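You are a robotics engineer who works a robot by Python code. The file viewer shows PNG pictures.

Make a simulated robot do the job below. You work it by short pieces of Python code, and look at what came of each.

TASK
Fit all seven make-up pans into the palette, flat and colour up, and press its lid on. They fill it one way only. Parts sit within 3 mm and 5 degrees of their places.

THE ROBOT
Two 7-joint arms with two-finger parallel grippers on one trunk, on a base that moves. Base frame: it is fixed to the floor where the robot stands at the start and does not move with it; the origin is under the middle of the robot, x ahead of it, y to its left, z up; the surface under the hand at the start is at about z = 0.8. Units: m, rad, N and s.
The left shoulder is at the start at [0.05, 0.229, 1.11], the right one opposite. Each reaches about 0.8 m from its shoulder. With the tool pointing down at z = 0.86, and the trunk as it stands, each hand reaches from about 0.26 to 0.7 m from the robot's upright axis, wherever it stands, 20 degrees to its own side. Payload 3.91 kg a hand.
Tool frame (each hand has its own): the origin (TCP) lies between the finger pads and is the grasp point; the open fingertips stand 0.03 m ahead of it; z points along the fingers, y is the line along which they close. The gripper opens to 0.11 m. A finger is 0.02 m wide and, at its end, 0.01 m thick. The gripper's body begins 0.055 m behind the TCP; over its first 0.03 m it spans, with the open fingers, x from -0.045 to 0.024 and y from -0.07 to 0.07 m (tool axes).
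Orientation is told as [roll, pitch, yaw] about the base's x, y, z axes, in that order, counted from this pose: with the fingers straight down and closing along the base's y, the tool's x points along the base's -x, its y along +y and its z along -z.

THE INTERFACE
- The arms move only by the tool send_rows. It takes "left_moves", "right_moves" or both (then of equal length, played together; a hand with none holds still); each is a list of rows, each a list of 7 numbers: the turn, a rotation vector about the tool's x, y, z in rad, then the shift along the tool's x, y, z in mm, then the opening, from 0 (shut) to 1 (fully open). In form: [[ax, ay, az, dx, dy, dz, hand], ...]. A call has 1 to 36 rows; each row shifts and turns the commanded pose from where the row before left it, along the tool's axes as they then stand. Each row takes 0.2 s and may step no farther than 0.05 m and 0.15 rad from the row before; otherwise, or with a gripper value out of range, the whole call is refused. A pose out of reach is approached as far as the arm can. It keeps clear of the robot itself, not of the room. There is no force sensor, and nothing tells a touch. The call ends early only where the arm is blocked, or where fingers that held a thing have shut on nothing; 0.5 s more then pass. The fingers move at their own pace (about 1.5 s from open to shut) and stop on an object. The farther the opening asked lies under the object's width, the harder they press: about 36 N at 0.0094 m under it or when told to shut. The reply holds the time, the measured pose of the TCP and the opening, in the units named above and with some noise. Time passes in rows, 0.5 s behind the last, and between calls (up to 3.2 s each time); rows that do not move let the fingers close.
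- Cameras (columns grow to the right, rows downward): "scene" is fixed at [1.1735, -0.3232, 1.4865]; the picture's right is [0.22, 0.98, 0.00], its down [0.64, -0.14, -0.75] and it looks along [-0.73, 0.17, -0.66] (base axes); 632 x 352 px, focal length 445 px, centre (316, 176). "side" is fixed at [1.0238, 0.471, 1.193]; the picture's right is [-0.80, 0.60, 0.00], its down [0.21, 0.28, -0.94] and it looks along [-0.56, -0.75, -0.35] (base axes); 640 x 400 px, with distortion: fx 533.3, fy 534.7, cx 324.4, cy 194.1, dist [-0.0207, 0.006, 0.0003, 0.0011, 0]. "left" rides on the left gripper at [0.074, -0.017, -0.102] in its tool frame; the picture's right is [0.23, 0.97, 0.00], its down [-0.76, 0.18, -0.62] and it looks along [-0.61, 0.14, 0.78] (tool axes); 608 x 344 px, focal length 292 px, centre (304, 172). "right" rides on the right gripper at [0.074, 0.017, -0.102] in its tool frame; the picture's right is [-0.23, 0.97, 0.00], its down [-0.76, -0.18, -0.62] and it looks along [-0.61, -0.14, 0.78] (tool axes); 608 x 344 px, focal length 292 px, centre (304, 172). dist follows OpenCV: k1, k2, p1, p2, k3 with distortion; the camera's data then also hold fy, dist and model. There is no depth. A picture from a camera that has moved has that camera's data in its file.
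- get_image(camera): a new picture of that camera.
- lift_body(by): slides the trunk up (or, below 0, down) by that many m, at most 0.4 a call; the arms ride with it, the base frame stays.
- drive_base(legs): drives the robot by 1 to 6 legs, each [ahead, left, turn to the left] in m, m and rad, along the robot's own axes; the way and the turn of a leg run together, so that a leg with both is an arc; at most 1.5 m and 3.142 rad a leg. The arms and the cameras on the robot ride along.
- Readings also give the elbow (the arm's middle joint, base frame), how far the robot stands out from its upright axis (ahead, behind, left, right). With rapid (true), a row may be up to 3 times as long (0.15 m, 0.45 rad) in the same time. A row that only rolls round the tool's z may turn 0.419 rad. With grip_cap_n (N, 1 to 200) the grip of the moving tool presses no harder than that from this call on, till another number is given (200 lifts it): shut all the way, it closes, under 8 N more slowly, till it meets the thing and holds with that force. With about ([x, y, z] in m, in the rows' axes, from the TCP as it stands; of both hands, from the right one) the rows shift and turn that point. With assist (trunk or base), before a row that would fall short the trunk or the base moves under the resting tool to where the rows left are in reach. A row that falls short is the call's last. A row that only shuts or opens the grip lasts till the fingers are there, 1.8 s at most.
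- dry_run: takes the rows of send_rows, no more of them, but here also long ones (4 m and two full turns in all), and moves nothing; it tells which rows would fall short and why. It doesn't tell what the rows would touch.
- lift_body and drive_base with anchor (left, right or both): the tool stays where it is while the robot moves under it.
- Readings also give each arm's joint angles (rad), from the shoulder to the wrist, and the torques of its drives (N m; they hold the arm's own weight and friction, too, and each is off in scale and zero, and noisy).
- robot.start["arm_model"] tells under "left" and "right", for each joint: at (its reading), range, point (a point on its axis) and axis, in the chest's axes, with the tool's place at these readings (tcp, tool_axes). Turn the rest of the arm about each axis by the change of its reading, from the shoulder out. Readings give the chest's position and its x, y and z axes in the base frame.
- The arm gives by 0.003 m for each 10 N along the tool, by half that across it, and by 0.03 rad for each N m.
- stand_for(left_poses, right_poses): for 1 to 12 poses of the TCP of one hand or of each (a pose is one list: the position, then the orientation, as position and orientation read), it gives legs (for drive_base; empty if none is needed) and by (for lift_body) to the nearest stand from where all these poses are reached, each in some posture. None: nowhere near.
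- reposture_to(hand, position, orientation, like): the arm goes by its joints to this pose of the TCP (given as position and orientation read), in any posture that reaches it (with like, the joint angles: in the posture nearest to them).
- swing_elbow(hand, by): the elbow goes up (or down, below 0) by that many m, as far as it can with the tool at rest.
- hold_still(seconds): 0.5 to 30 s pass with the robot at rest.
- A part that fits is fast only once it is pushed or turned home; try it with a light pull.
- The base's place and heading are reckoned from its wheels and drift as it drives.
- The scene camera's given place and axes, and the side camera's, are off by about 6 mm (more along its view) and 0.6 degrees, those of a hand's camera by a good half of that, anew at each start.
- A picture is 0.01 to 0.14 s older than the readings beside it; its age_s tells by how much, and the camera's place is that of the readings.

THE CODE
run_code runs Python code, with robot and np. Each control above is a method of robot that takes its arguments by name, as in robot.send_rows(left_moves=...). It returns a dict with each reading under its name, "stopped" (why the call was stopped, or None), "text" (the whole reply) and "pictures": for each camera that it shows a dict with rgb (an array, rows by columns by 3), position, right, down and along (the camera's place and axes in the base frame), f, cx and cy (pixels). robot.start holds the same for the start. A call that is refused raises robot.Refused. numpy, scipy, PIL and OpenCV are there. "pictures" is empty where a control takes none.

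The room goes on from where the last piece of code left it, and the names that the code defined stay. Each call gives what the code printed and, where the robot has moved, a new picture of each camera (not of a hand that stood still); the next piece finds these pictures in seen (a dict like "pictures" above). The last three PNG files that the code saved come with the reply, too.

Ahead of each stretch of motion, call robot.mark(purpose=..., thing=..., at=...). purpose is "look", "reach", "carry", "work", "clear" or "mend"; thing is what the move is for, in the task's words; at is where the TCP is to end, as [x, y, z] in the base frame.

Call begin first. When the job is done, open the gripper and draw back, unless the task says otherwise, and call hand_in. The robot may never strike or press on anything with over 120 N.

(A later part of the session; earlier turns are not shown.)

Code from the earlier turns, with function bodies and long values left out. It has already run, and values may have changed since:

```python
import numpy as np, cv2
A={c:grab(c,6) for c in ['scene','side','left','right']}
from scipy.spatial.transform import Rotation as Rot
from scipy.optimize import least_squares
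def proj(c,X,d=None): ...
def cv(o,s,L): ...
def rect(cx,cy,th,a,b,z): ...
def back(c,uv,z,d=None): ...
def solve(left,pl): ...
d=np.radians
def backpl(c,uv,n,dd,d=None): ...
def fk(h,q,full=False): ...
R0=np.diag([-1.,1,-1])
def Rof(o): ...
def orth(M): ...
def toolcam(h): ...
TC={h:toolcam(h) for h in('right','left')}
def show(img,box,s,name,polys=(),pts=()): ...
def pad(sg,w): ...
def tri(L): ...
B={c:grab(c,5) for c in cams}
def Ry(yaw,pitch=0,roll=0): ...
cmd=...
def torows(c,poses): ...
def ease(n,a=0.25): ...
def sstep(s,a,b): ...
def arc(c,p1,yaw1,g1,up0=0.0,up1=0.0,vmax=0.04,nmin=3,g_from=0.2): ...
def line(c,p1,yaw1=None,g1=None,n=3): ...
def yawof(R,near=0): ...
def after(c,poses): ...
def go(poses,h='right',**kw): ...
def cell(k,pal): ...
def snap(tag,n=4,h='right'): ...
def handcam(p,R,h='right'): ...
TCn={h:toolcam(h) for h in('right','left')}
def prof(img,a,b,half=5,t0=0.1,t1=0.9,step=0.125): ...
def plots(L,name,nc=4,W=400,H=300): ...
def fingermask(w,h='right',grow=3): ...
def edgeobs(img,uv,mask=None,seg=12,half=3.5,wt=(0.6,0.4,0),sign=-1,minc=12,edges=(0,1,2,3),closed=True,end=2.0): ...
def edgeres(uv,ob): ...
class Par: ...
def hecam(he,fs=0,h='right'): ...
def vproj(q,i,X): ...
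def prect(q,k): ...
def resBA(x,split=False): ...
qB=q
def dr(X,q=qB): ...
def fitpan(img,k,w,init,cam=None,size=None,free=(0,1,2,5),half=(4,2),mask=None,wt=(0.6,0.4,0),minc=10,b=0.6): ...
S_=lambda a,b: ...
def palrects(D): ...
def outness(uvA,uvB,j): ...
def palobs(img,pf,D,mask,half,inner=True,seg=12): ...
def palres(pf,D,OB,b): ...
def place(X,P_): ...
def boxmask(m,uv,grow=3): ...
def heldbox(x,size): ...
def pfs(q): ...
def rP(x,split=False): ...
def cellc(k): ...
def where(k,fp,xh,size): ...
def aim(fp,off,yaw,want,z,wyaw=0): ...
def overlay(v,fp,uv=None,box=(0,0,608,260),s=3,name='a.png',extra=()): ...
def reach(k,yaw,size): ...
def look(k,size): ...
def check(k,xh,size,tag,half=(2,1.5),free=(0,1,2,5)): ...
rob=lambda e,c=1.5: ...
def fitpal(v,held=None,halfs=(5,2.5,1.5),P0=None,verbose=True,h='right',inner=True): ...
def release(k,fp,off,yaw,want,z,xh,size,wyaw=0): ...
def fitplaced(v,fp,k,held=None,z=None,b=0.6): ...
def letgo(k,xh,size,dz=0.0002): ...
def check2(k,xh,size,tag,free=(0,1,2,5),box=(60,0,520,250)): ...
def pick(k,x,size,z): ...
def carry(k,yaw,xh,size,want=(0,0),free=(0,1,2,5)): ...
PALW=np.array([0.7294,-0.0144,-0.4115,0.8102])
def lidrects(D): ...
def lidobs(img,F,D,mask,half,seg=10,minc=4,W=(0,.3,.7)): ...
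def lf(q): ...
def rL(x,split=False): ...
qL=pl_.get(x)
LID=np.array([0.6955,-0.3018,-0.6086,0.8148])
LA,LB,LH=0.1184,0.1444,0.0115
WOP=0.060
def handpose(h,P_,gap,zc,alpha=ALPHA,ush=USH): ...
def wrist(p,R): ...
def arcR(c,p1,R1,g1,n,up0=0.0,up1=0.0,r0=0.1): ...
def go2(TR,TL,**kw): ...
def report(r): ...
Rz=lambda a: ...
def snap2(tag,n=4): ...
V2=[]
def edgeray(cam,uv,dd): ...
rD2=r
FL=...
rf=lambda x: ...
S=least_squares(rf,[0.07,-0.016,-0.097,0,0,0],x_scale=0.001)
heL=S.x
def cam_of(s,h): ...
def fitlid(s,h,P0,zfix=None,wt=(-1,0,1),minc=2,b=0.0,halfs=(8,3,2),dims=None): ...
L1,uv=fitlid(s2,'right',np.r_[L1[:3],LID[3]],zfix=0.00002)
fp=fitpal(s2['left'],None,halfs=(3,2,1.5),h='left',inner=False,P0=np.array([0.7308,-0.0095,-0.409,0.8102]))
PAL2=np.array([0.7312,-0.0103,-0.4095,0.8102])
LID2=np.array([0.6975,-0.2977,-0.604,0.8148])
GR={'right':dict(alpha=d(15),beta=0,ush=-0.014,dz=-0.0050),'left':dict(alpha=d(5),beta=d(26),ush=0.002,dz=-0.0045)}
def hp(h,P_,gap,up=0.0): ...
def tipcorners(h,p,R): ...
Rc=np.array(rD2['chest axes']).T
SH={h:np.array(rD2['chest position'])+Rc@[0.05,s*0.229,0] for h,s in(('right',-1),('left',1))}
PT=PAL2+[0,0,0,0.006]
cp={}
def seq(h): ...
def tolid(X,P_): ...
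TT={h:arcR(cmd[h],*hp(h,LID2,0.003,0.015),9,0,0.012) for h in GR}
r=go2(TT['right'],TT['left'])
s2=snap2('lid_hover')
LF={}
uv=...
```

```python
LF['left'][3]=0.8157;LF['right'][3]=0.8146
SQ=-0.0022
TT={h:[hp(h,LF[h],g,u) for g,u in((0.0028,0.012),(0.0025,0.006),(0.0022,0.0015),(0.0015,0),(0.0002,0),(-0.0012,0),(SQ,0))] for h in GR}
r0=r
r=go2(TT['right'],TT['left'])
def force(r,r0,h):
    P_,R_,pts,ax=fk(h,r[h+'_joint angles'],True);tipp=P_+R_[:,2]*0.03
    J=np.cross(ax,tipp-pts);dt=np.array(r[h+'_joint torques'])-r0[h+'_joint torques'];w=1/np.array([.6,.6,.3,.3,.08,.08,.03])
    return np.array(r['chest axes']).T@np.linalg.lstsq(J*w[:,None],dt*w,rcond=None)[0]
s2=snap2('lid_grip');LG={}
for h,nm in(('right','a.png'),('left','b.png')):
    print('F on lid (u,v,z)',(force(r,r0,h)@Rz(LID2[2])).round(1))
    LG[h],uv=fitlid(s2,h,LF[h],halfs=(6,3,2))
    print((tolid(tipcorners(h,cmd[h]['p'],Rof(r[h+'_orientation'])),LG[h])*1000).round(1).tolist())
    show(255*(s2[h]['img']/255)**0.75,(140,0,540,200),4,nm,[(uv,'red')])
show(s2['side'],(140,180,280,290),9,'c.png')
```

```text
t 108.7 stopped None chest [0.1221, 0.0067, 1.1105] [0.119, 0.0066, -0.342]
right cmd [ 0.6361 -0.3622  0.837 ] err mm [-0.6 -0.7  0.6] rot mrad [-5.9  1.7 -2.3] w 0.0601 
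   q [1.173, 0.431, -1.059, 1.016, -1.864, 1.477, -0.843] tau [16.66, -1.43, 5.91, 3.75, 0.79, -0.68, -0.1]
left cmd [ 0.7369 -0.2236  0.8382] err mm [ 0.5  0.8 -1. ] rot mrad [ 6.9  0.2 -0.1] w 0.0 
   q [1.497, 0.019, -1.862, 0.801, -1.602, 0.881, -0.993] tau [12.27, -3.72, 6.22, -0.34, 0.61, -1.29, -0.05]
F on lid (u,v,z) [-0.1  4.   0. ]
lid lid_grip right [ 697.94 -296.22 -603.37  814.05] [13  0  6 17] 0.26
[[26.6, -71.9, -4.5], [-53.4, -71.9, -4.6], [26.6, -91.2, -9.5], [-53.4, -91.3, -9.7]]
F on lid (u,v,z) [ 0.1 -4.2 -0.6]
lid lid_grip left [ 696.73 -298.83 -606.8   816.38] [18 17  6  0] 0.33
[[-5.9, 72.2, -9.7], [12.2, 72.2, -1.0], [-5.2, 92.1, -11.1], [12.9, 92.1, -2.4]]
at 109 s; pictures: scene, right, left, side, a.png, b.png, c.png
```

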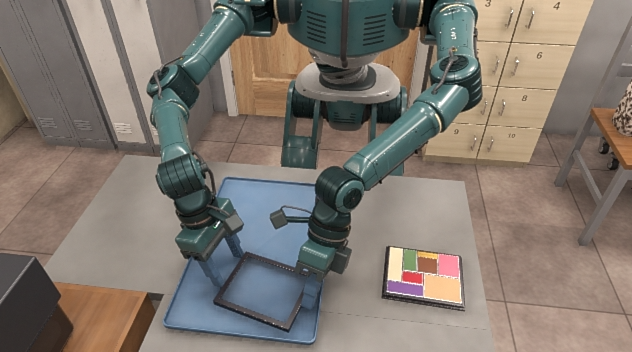

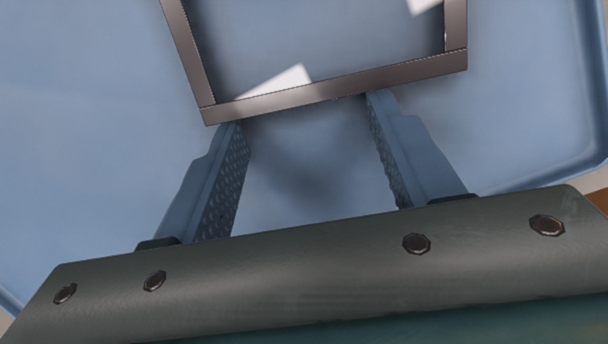

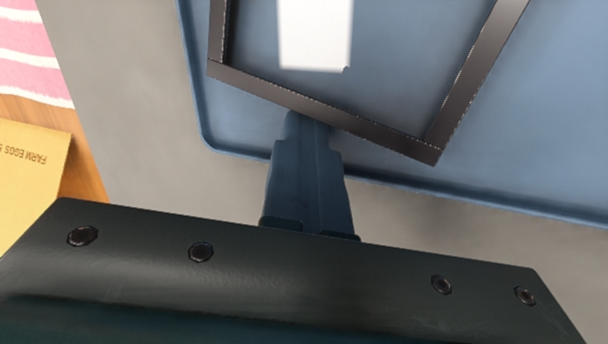

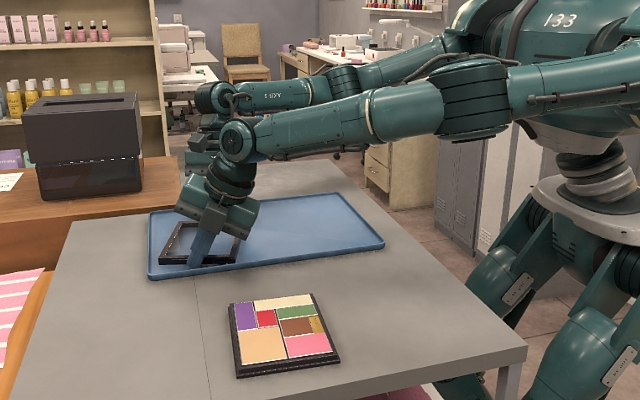

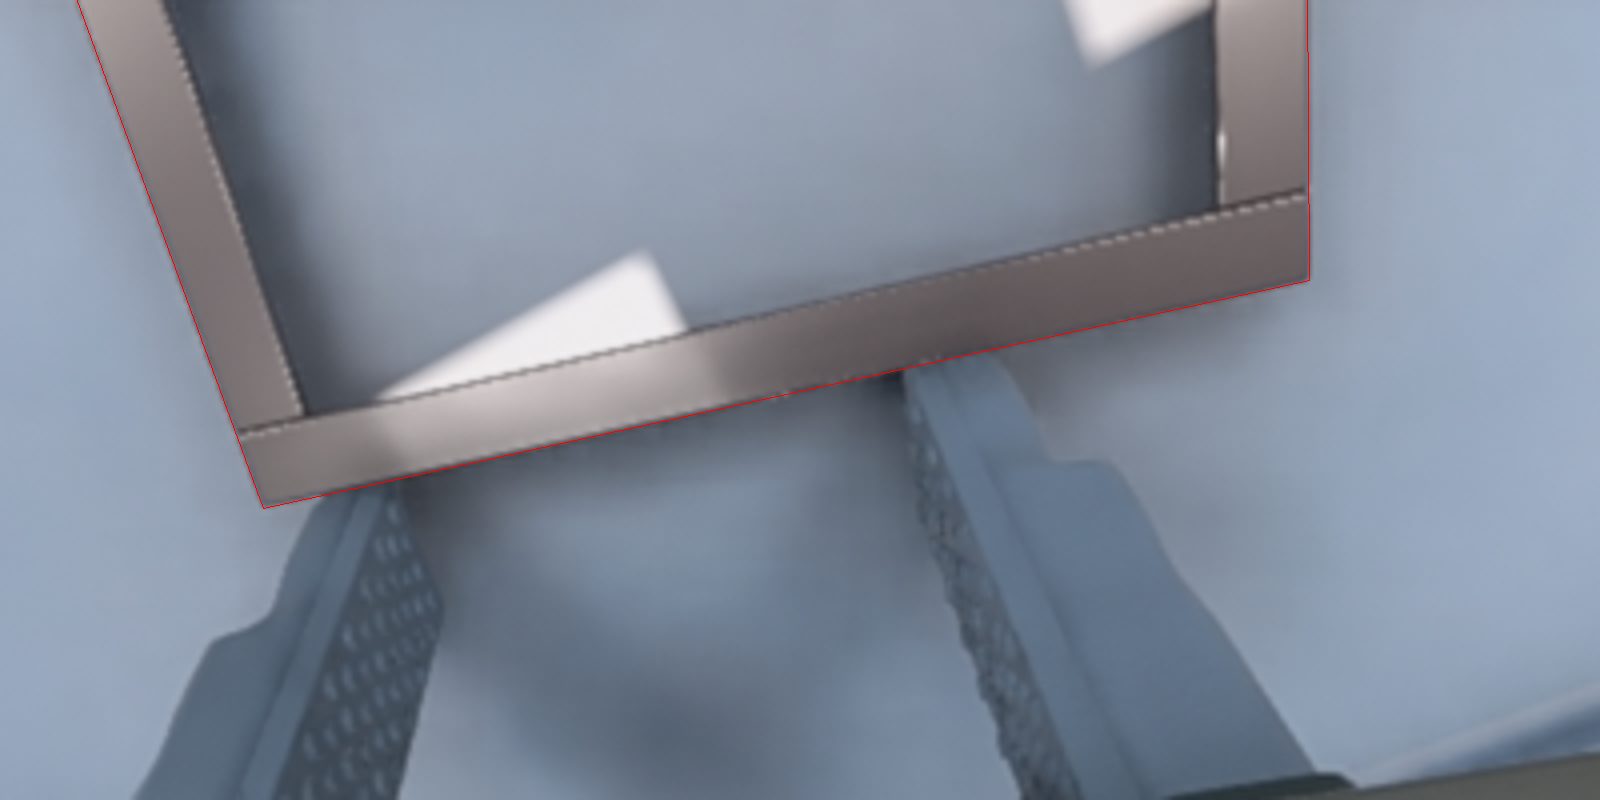

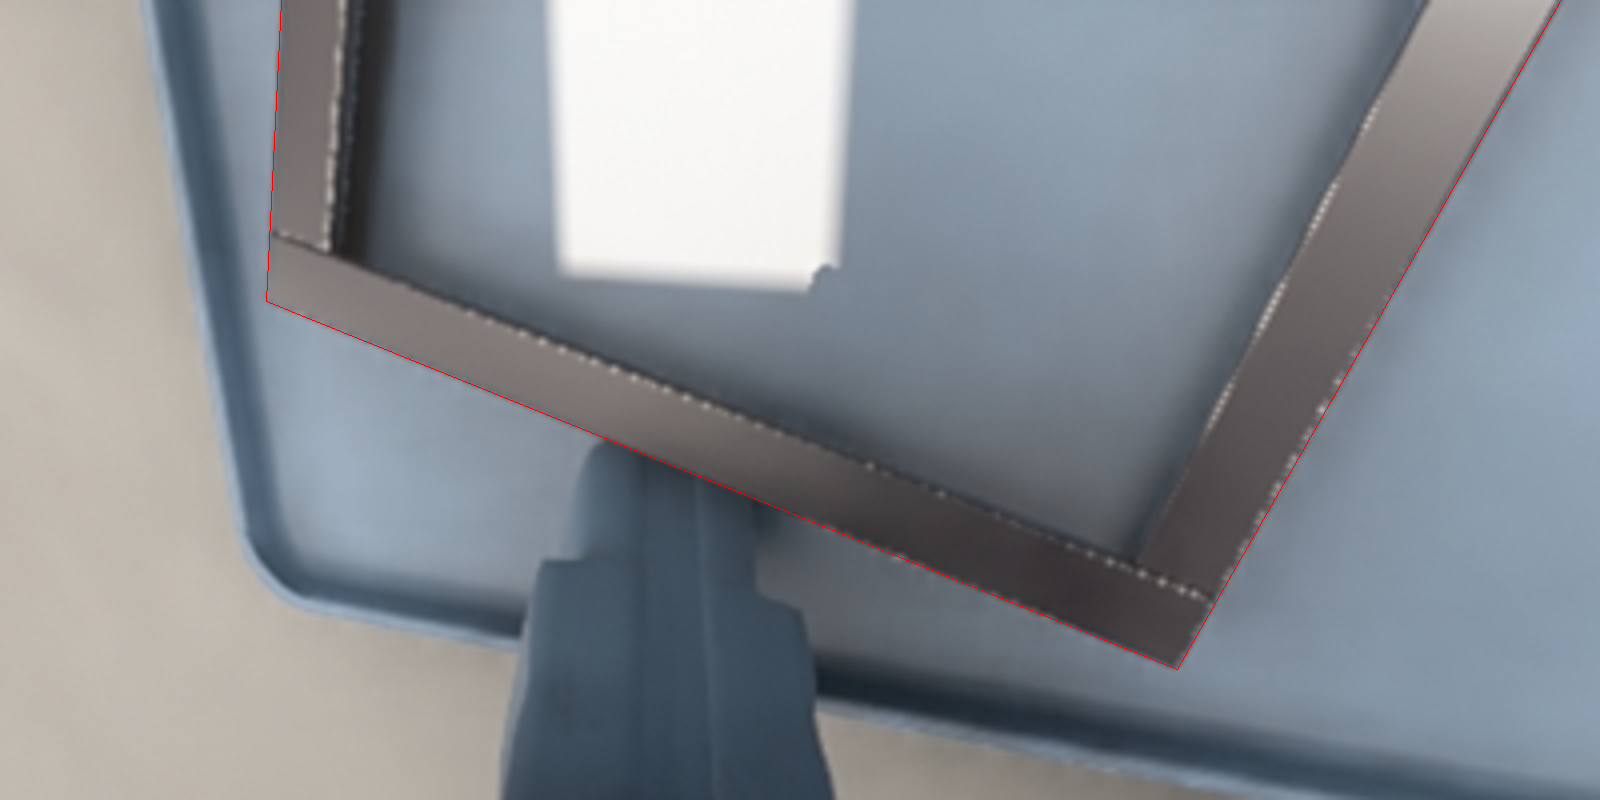

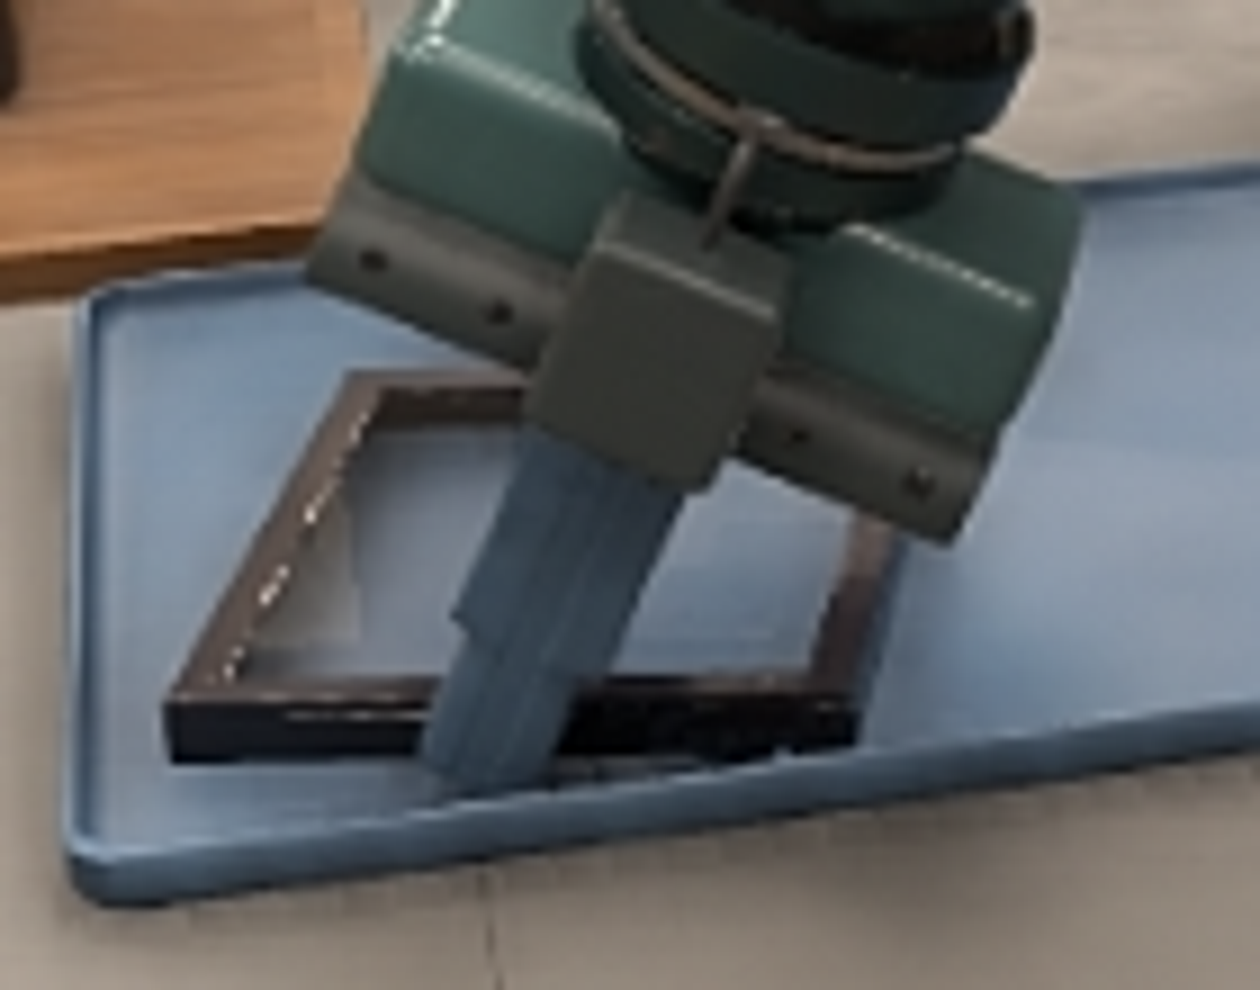

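```python
SQ=-0.0042
G0=np.array([0.6973,-0.2975,-0.6045,0.8148]);GC=G0.copy()
HOLD={h:hp(h,LF[h],SQ) for h in GR}
def held(h,G,extra=np.zeros(3),tilt=np.zeros(3)):
    p,R,g=HOLD[h];M=Rz(G[2])@Rot.from_rotvec(tilt).as_matrix()@Rz(-G0[2])
    return np.array([G[0],G[1],G[3]])+M@(p-[G0[0],G0[1],G0[3]])+Rz(G[2])@extra,M@R,g
GT=np.array([0.7310,-0.0103,-0.4090,0.8285])
robot.mark(purpose="carry",thing="lid",at=[float(a) for a in held('right',GT-[0,0,0,0.012])[0]])
TT={h:[hp(h,LF[h],-0.0034),HOLD[h]]+[held(h,G0+[0,0,0,z]) for z in(0.001,0.005,0.011,0.016,0.019)] for h in GR}
r=go2(TT['right'],TT['left']);GC=G0+[0,0,0,0.019]
s2=snap2('lid_up')
for h,nm in(('right','a.png'),('left','b.png')):
    print('F on lid (u,v,z)',(force(r,r0,h)@Rz(LID2[2])).round(1))
    L_,uv=fitlid(s2,h,LG[h]+[0,0,0,0.019],halfs=(7,3,2))
    print((tolid(tipcorners(h,cmd[h]['p'],Rof(r[h+'_orientation'])),L_)*1000).round(1).tolist())
    show(255*(s2[h]['img']/255)**0.75,(140,0,540,200),3,nm,[(uv,'red')])
show(s2['side'],(140,180,280,290),8,'c.png')
```

```text
t 110.7 stopped None chest [0.1222, 0.0067, 1.1105] [0.119, 0.0066, -0.342]
right cmd [ 0.6372 -0.3606  0.856 ] err mm [-1.  -2.1  0.4] rot mrad [-8.6  4.8 -4. ] w 0.0601 
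   q [1.201, 0.436, -1.054, 1.033, -1.855, 1.511, -0.822] tau [16.61, -2.94, 6.04, 4.41, 1.2, -1.01, -0.06]
left cmd [ 0.7357 -0.2253  0.8572] err mm [ 1.7  2.6 -1.8] rot mrad [ 9.7 -4.4  6. ] w 0.0 
   q [1.532, 0.03, -1.854, 0.829, -1.597, 0.913, -0.981] tau [12.58, -4.48, 7.75, 1.06, 1.09, -1.81, -0.07]
F on lid (u,v,z) [-0.3  6.5 -0.2]
lid lid_up right [ 691.97 -295.17 -463.36  833.05] [ 0  0  5 19] 0.33
[[22.3, -71.4, -4.6], [-56.9, -60.1, -4.7], [19.6, -90.5, -9.6], [-59.6, -79.3, -9.6]]
F on lid (u,v,z) [-0.4 -7.5  1.2]
lid lid_up left [ 699.61 -307.84 -450.05  835.38] [14 20  0  0] 0.33
[[-1.2, 77.3, -9.7], [16.6, 74.5, -1.0], [2.5, 96.9, -11.1], [20.3, 94.1, -2.3]]
at 111 s; pictures: scene, right, left, side, a.png, b.png, c.png
```

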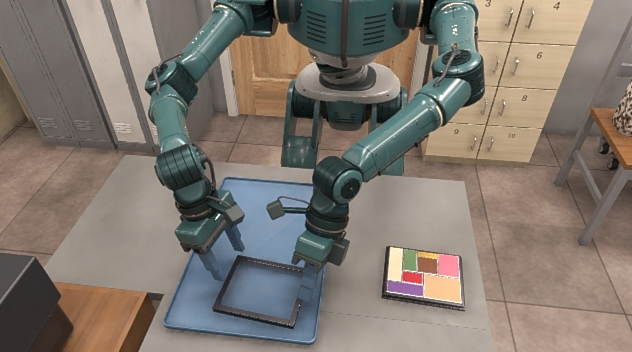

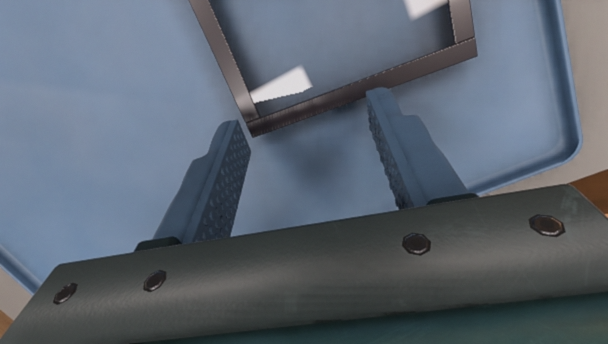

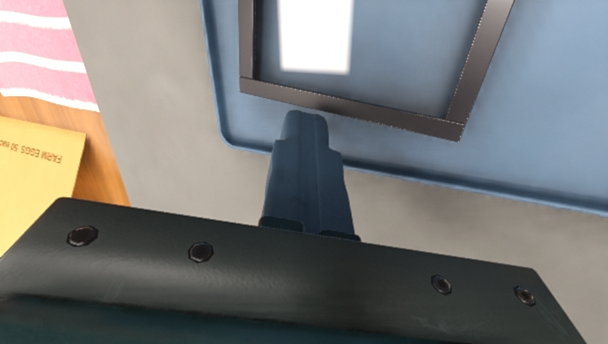

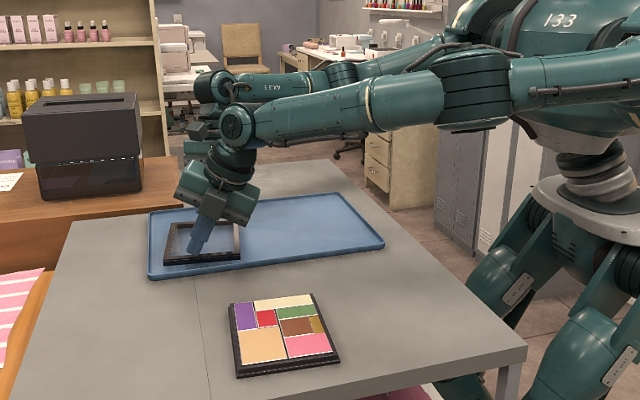

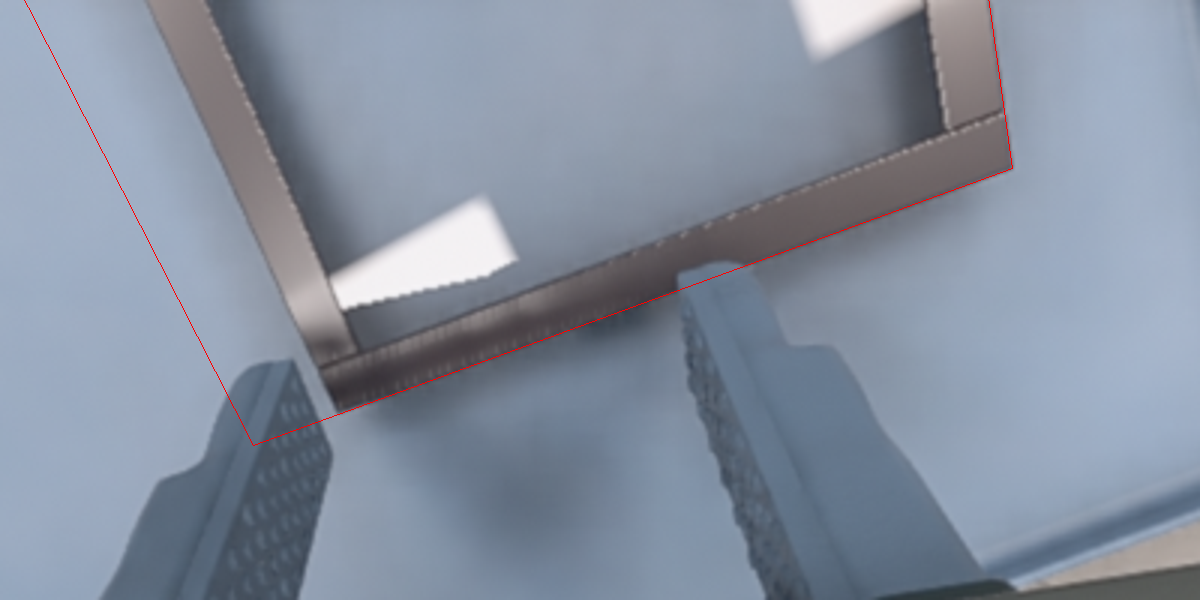

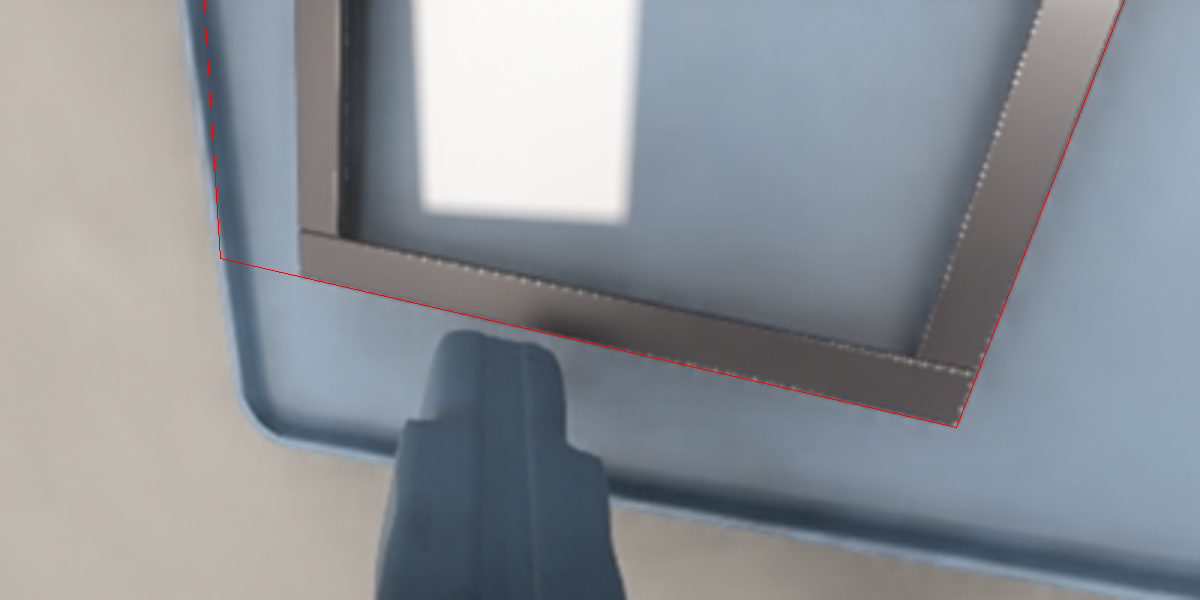

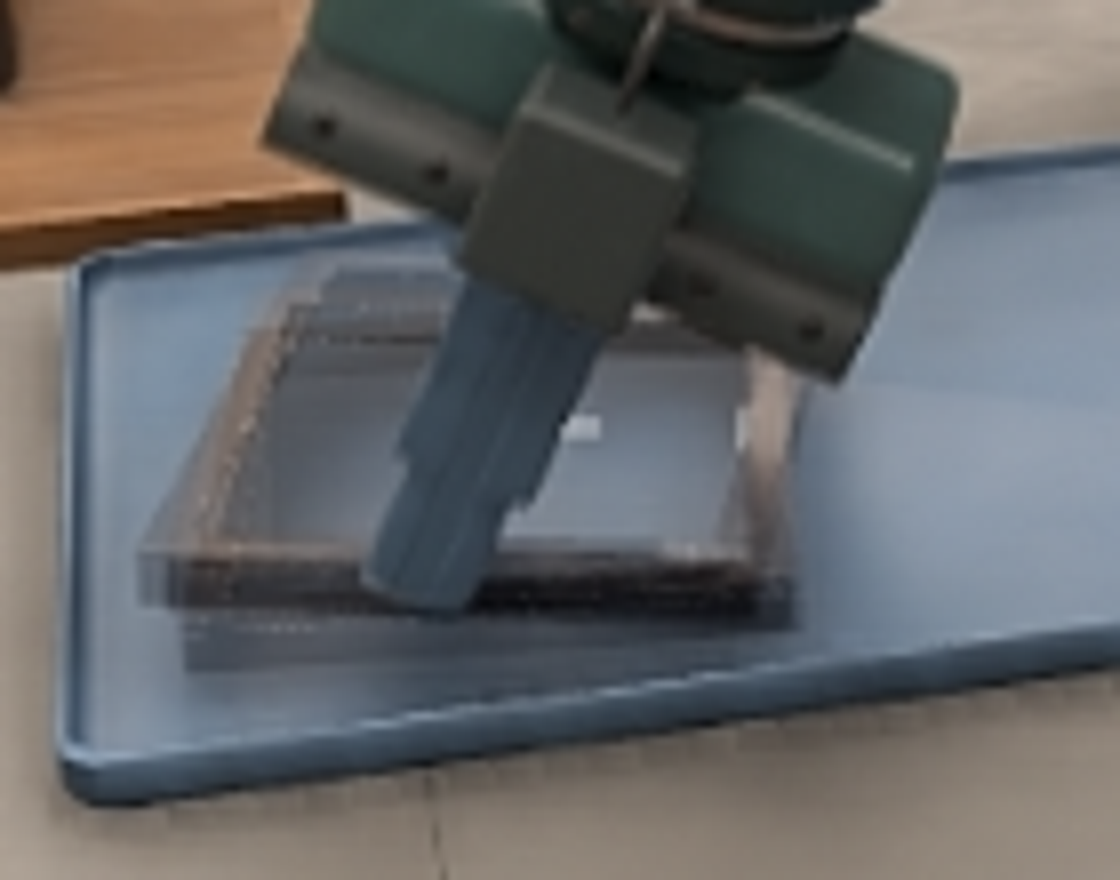

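```python
s3=snap2('lid_fell')
f12=(3*s2['side']-s3['side'])/2
def lidbox(P_): 
    X=rect(P_[0],P_[1],P_[2],LA,LB,P_[3]);return X,X-[0,0,LH]
o=np.array([0.0008,0.0008,0])+qL['side']+[0,0,0.001]
show(255*(np.clip(f12,0,255)/255)**0.8,(145,200,260,280),14,'a.png',[(proj(A['side'],X+o,qB['side']),'red') for X in lidbox(LID+[0,0,0,0.019])])
show(255*(V2[-3]['side']/255)**0.8,(145,200,260,280),10,'b.png',[(proj(A['side'],X+o,qB['side']),'red') for X in lidbox(LID)])
LN={}
for h in GR:
    X=back(cam_of(s3,h),[(253,137),(477,56)] if h=='right' else [(459,142),(240,91)],0.8148);e=X[1]-X[0];th=np.arctan2(e[1],e[0])
    c_=X.mean(0)+Rz(th)@[0,LB/2*(1 if h=='right' else -1),0]
    LN[h],uv=fitlid(s3,h,[c_[0],c_[1],th,0.8148],halfs=(4,2))
show(s3['scene'],(190,220,340,345),8,'c.png')
```

```text
lid lid_fell right [ 697.88 -302.91 -463.94  812.97] [14  0  5 19] 0.43
lid lid_fell left [ 700.2  -300.68 -449.88  815.92] [14 19  8  0] 0.29
at 111 s; pictures: a.png, b.png, c.png
```

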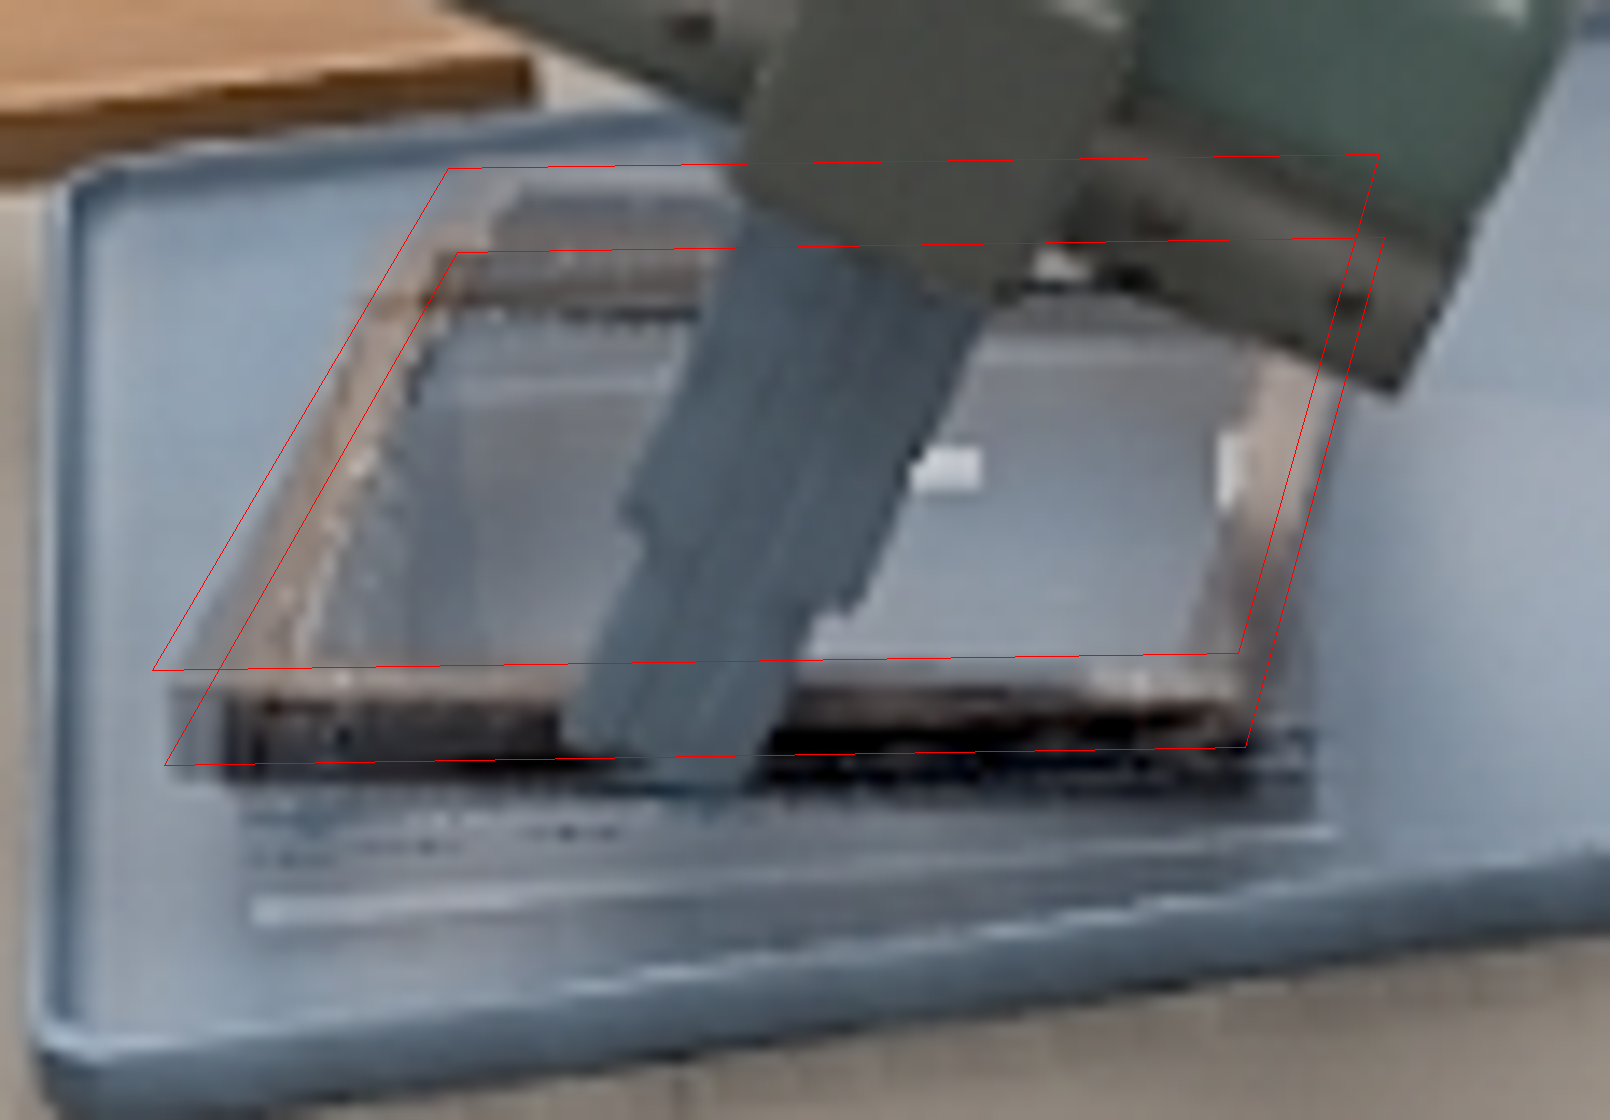

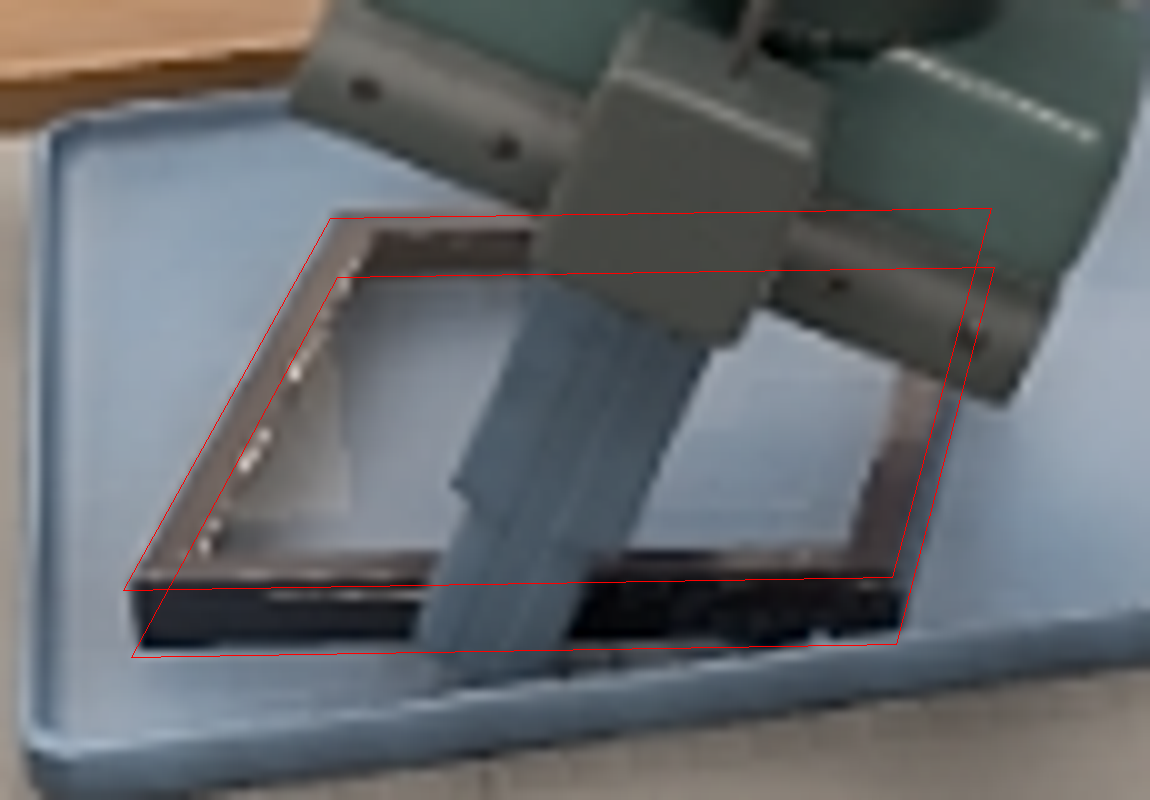

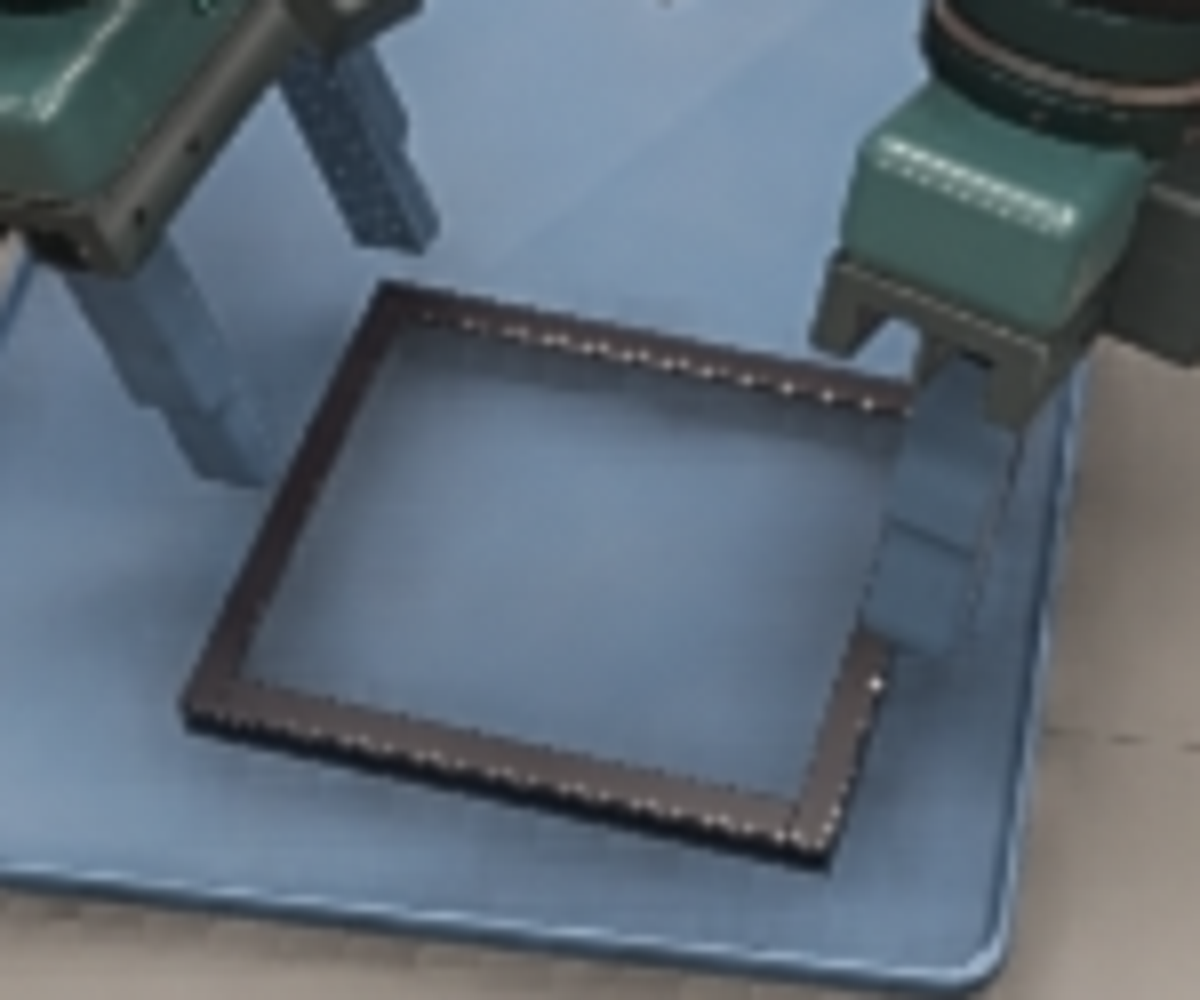

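```python
def eul(R): return list(Rot.from_matrix(R@R0).as_euler('xyz'))
rd=dict(s3['read'])
for h,e in(('right',(-3.0,6.0,-1.0)),('left',(2.3,2.0,-1.5))): rd[h+'_orientation']=eul(Rot.from_rotvec(np.array(e)/1000).as_matrix()@cmd[h]['R'])
s3['read']=rd
for h in GR: LN[h],_=fitlid(s3,h,LN[h],halfs=(4,2))
LF={h:LN[h].copy() for h in GR};LF['right'][3]=0.8142;LF['left'][3]=0.8160
GR={'right':dict(alpha=d(14),beta=0,ush=-0.013,dz=-0.0057),'left':dict(alpha=d(3),beta=d(24),ush=-0.004,dz=-0.0055)}
WOP=0.056
cp={}
for h in GR:
    p,R,_=hp(h,LF[h],0);cp[h]=p+R@TCn[h]['position'];print(h,(tolid(tipcorners(h,p,R),LF[h])*1000).round(1).tolist())
    print([round(float(np.linalg.norm(wrist(*hp(h,P_,0,up)[:2])-SH[h])),3) for P_ in(LF[h],PT) for up in(0,0.02)])
print('cams',np.linalg.norm(cp['left']-cp['right']))
TT={h:arcR(cmd[h],*hp(h,LF[h],0.003,0.014),4)+[hp(h,LF[h],g,u) for g,u in((0.003,0.008),(0.0025,0.002),(0.0015,0),(0.0,0),(-0.0017,0),(-0.003,0))] for h in GR}
print(robot.dry_run(right_moves=torows(cmd['right'],TT['right']),left_moves=torows(cmd['left'],TT['left']))['text'])
```

```text
lid lid_fell right [ 697.53 -302.41 -460.07  812.95] [14  0  5 19] 0.39
lid lid_fell left [ 699.28 -300.73 -458.16  816.15] [14 18  8  0] 0.28
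right [[25.0, -72.2, -5.7], [-51.0, -72.2, -5.7], [25.0, -91.6, -10.5], [-51.0, -91.6, -10.5]]
[0.574, 0.571, 0.588, 0.585]
left [[-13.1, 72.2, -9.6], [5.1, 72.2, -1.4], [-12.7, 92.2, -10.5], [5.6, 92.2, -2.4]]
[0.569, 0.566, 0.457, 0.453]
cams 0.07686598014505487
every row is in reach
at 111 s; pictures: scene, side
```

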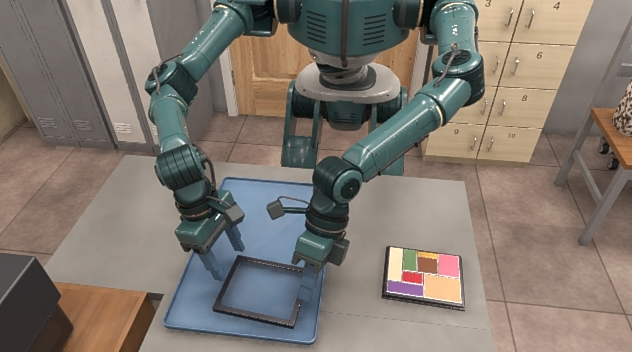

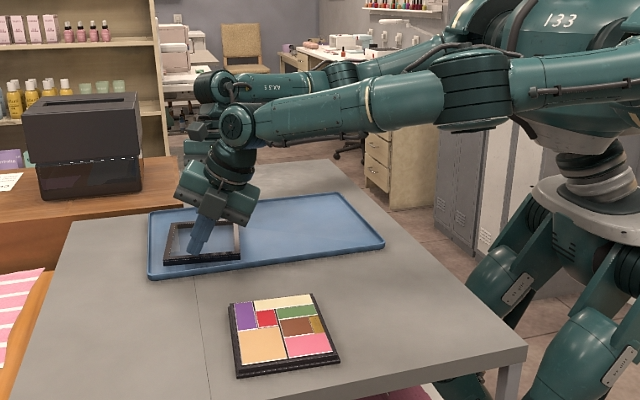

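```python
robot.mark(purpose="mend",thing="lid",at=[float(a) for a in hp('right',LF['right'],0)[0]])
r=go2(TT['right'],TT['left'])
def lidcheck(s,r,guess,names=('a.png','b.png')):
    out={}
    for h,nm in zip(GR,names):
        print('F on lid (u,v,z)',(force(r,r0,h)@Rz(guess[h][2])).round(1))
        out[h],uv=fitlid(s,h,guess[h],halfs=(7,3,2))
        print((tolid(tipcorners(h,cmd[h]['p'],Rof(r[h+'_orientation'])),out[h])*1000).round(1).tolist())
        show(255*(s[h]['img']/255)**0.75,(140,0,540,200),3,nm,[(uv,'red')])
    return out
sG=snap2('lid_grip2');LG=lidcheck(sG,r,LF)
```

```text
t 113.5 stopped None chest [0.1221, 0.0067, 1.1105] [0.119, 0.0066, -0.342]
right cmd [ 0.6475 -0.3741  0.8362] err mm [-1.3 -0.9 -1. ] rot mrad [-2.6  4.5 -1.4] w 0.0569 
   q [1.229, 0.36, -1.08, 0.82, -1.838, 1.496, -1.084] tau [17.38, -2.06, 4.89, 3.44, 0.83, -0.41, -0.01]
left cmd [ 0.7203 -0.221   0.8383] err mm [-0.2  1.  -2.1] rot mrad [10.3 -1.5  1.5] w 0.0 
   q [1.534, -0.005, -1.922, 0.869, -1.665, 0.956, -0.714] tau [12.12, -3.38, 6.61, -0.01, 0.22, -1.42, -0.15]
F on lid (u,v,z) [-0.3  3.7 -0.9]
lid lid_grip2 right [ 698.14 -299.8  -460.07  814.31] [13  0  6 17] 0.34
[[25.6, -72.0, -6.0], [-50.4, -71.9, -5.8], [25.5, -91.4, -10.7], [-50.5, -91.3, -10.5]]
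F on lid (u,v,z) [ 0.4 -3.7 -0.6]
lid lid_grip2 left [ 697.43 -302.89 -464.58  816.28] [17 17  6  0] 0.29
[[-13.0, 72.2, -10.0], [5.3, 72.3, -1.9], [-12.7, 92.2, -10.7], [5.6, 92.2, -2.7]]
at 113 s; pictures: scene, right, left, side, a.png, b.png
```

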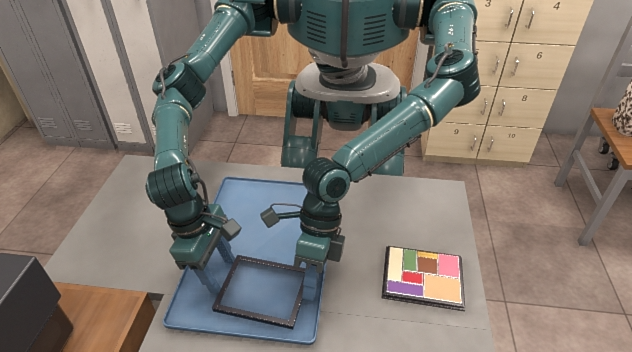

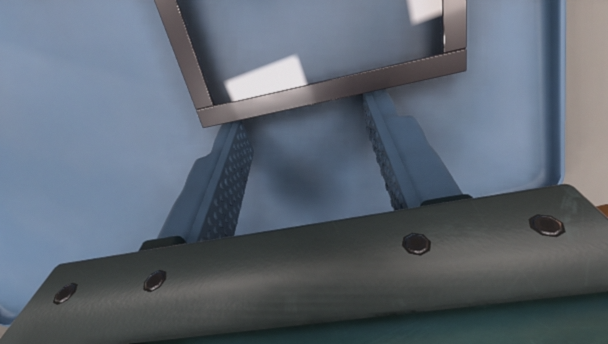

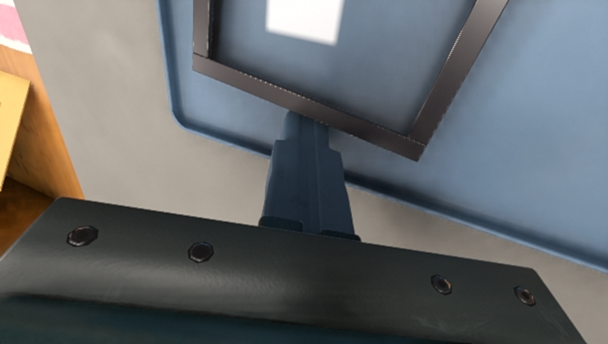

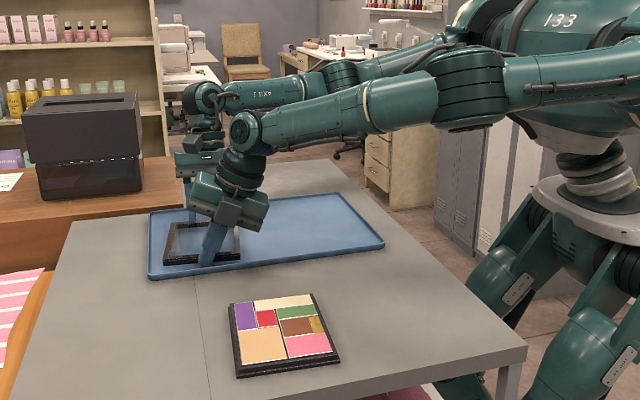

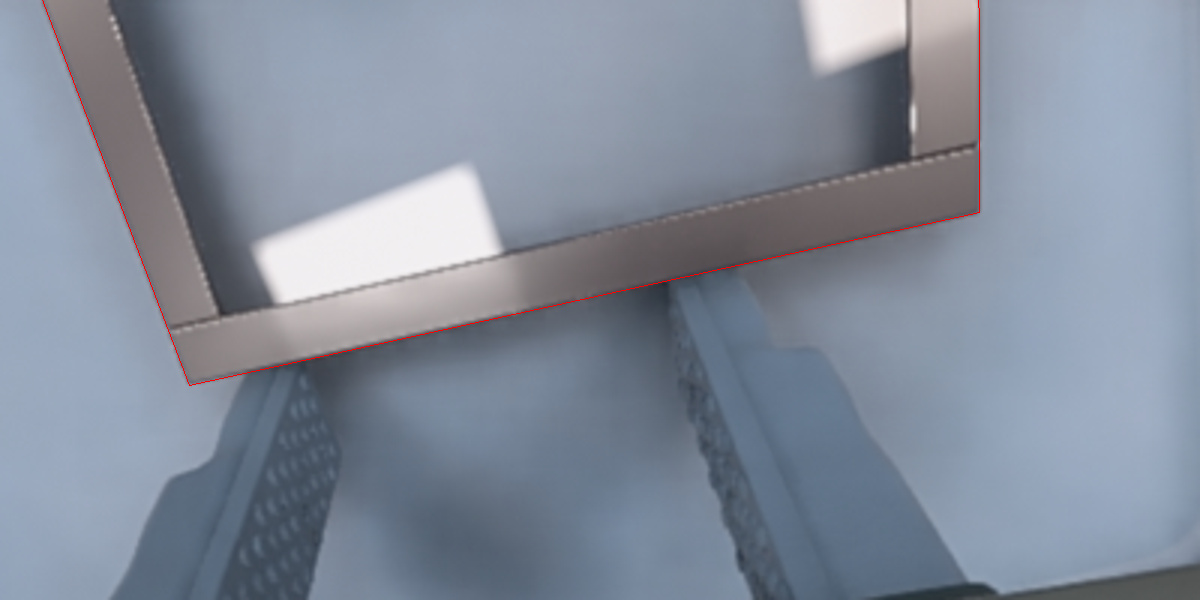

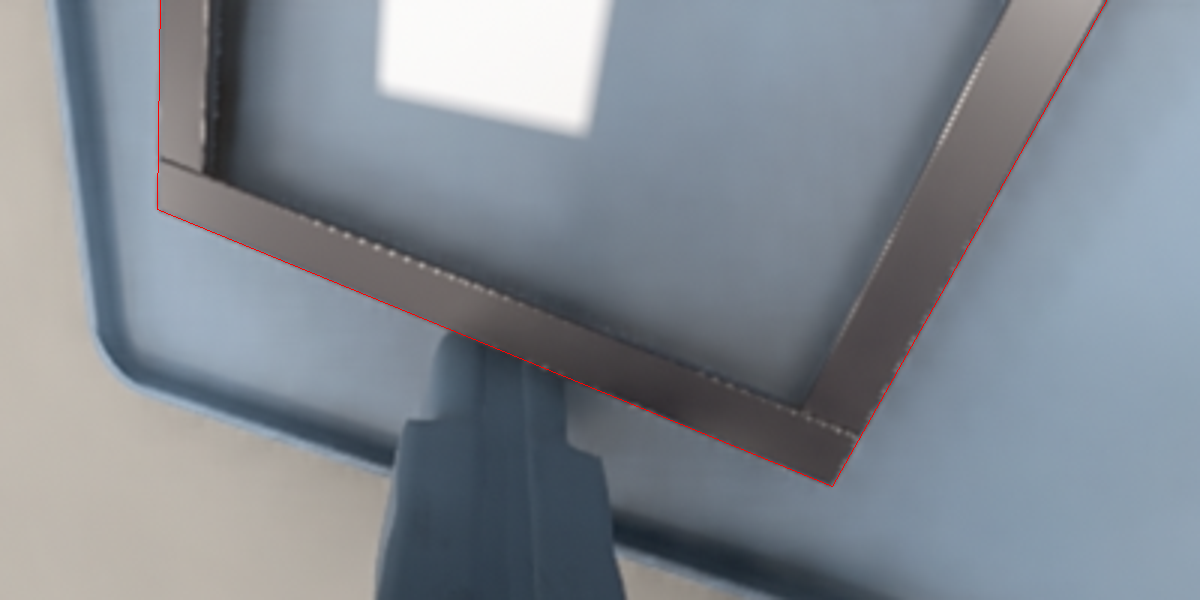

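```python
SQ=-0.0038
G0=np.array([0.6978,-0.3013,-0.4615,0.8148]);HOLD={h:hp(h,LF[h],SQ) for h in GR}
robot.mark(purpose="carry",thing="lid",at=[float(a) for a in held('right',GT-[0,0,0,0.012])[0]])
TT={h:[HOLD[h]]+[held(h,G0+[0,0,0,z]) for z in(0.002,0.005,0.006)] for h in GR}
r=go2(TT['right'],TT['left']);GC=G0+[0,0,0,0.006]
FR=[]
def frame(r,pics=None):
    s=dict(tag='f%d'%len(FR),read=r)
    for h in GR:
        im=pics[h]['rgb'] if pics and h in pics else robot.get_image(camera=h)['pictures'][h]['rgb']
        s[h]=dict(img=im.astype(np.float32),cmd=dict(cmd[h]),read=r)
    FR.append(s)
print(list(r['pictures']))
frame(r,r['pictures']);frame(r)
rh=robot.hold_still(seconds=1.0);frame(rh);print(rh['t'])
for s in FR:
    for h in GR:
        L_,uv=fitlid(s,h,LG[h]+[0,0,0,0.006],halfs=(7,3,2));print('    ',(tolid(tipcorners(h,cmd[h]['p'],Rof(s['read'][h+'_orientation'])),L_)[:2]*1000).round(1).tolist())
for h in GR: print((force(r,r0,h)@Rz(G0[2])).round(1),(force(rh,r0,h)@Rz(G0[2])).round(1))
```

```text
t 114.5 stopped None chest [0.1221, 0.0067, 1.1105] [0.119, 0.0066, -0.342]
right cmd [ 0.6479 -0.3733  0.8422] err mm [ 0.6 -1.5 -0.6] rot mrad [-5.7  7.2 -3.2] w 0.0569 
   q [1.236, 0.361, -1.08, 0.829, -1.838, 1.506, -1.073] tau [17.87, -2.91, 5.35, 4.02, 1.25, -0.63, -0.05]
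left cmd [ 0.72   -0.2217  0.8443] err mm [ 0.9  1.9 -1.8] rot mrad [11.6 -3.3  4.6] w 0.0 
   q [1.545, -0.003, -1.92, 0.876, -1.663, 0.967, -0.71] tau [12.08, -3.58, 7.75, 0.03, 0.64, -1.75, -0.11]
[]
115.5
lid f0 right [ 698.4  -299.22 -461.06  817.75] [12  0  6 17] 0.6
     [[25.6, -72.0, -3.5], [-50.3, -71.8, -3.2]]
lid f0 left [ 697.27 -303.39 -465.58  821.33] [18 17  6  0] 0.62
     [[-13.1, 72.0, -9.0], [5.2, 72.1, -0.9]]
lid f1 right [ 698.39 -299.22 -460.87  817.74] [12  0  6 17] 0.57
     [[25.6, -72.0, -3.5], [-50.3, -71.8, -3.2]]
lid f1 left [ 697.27 -303.39 -465.72  821.33] [18 17  6  0] 0.59
     [[-13.1, 72.0, -9.0], [5.2, 72.1, -0.9]]
lid f2 right [ 698.4  -299.23 -460.99  817.76] [12  0  6 17] 0.54
     [[25.6, -72.0, -3.5], [-50.4, -71.8, -3.2]]
lid f2 left [ 697.29 -303.41 -465.01  821.36] [18 17  6  0] 0.58
     [[-13.0, 72.0, -9.1], [5.2, 72.1, -1.0]]
[-0.3  5.6 -0. ] [-0.3  5.6 -0.3]
[-0.4 -5.7  0.5] [-0.3 -5.5  0.6]
at 116 s; pictures: scene, right, left, side
```

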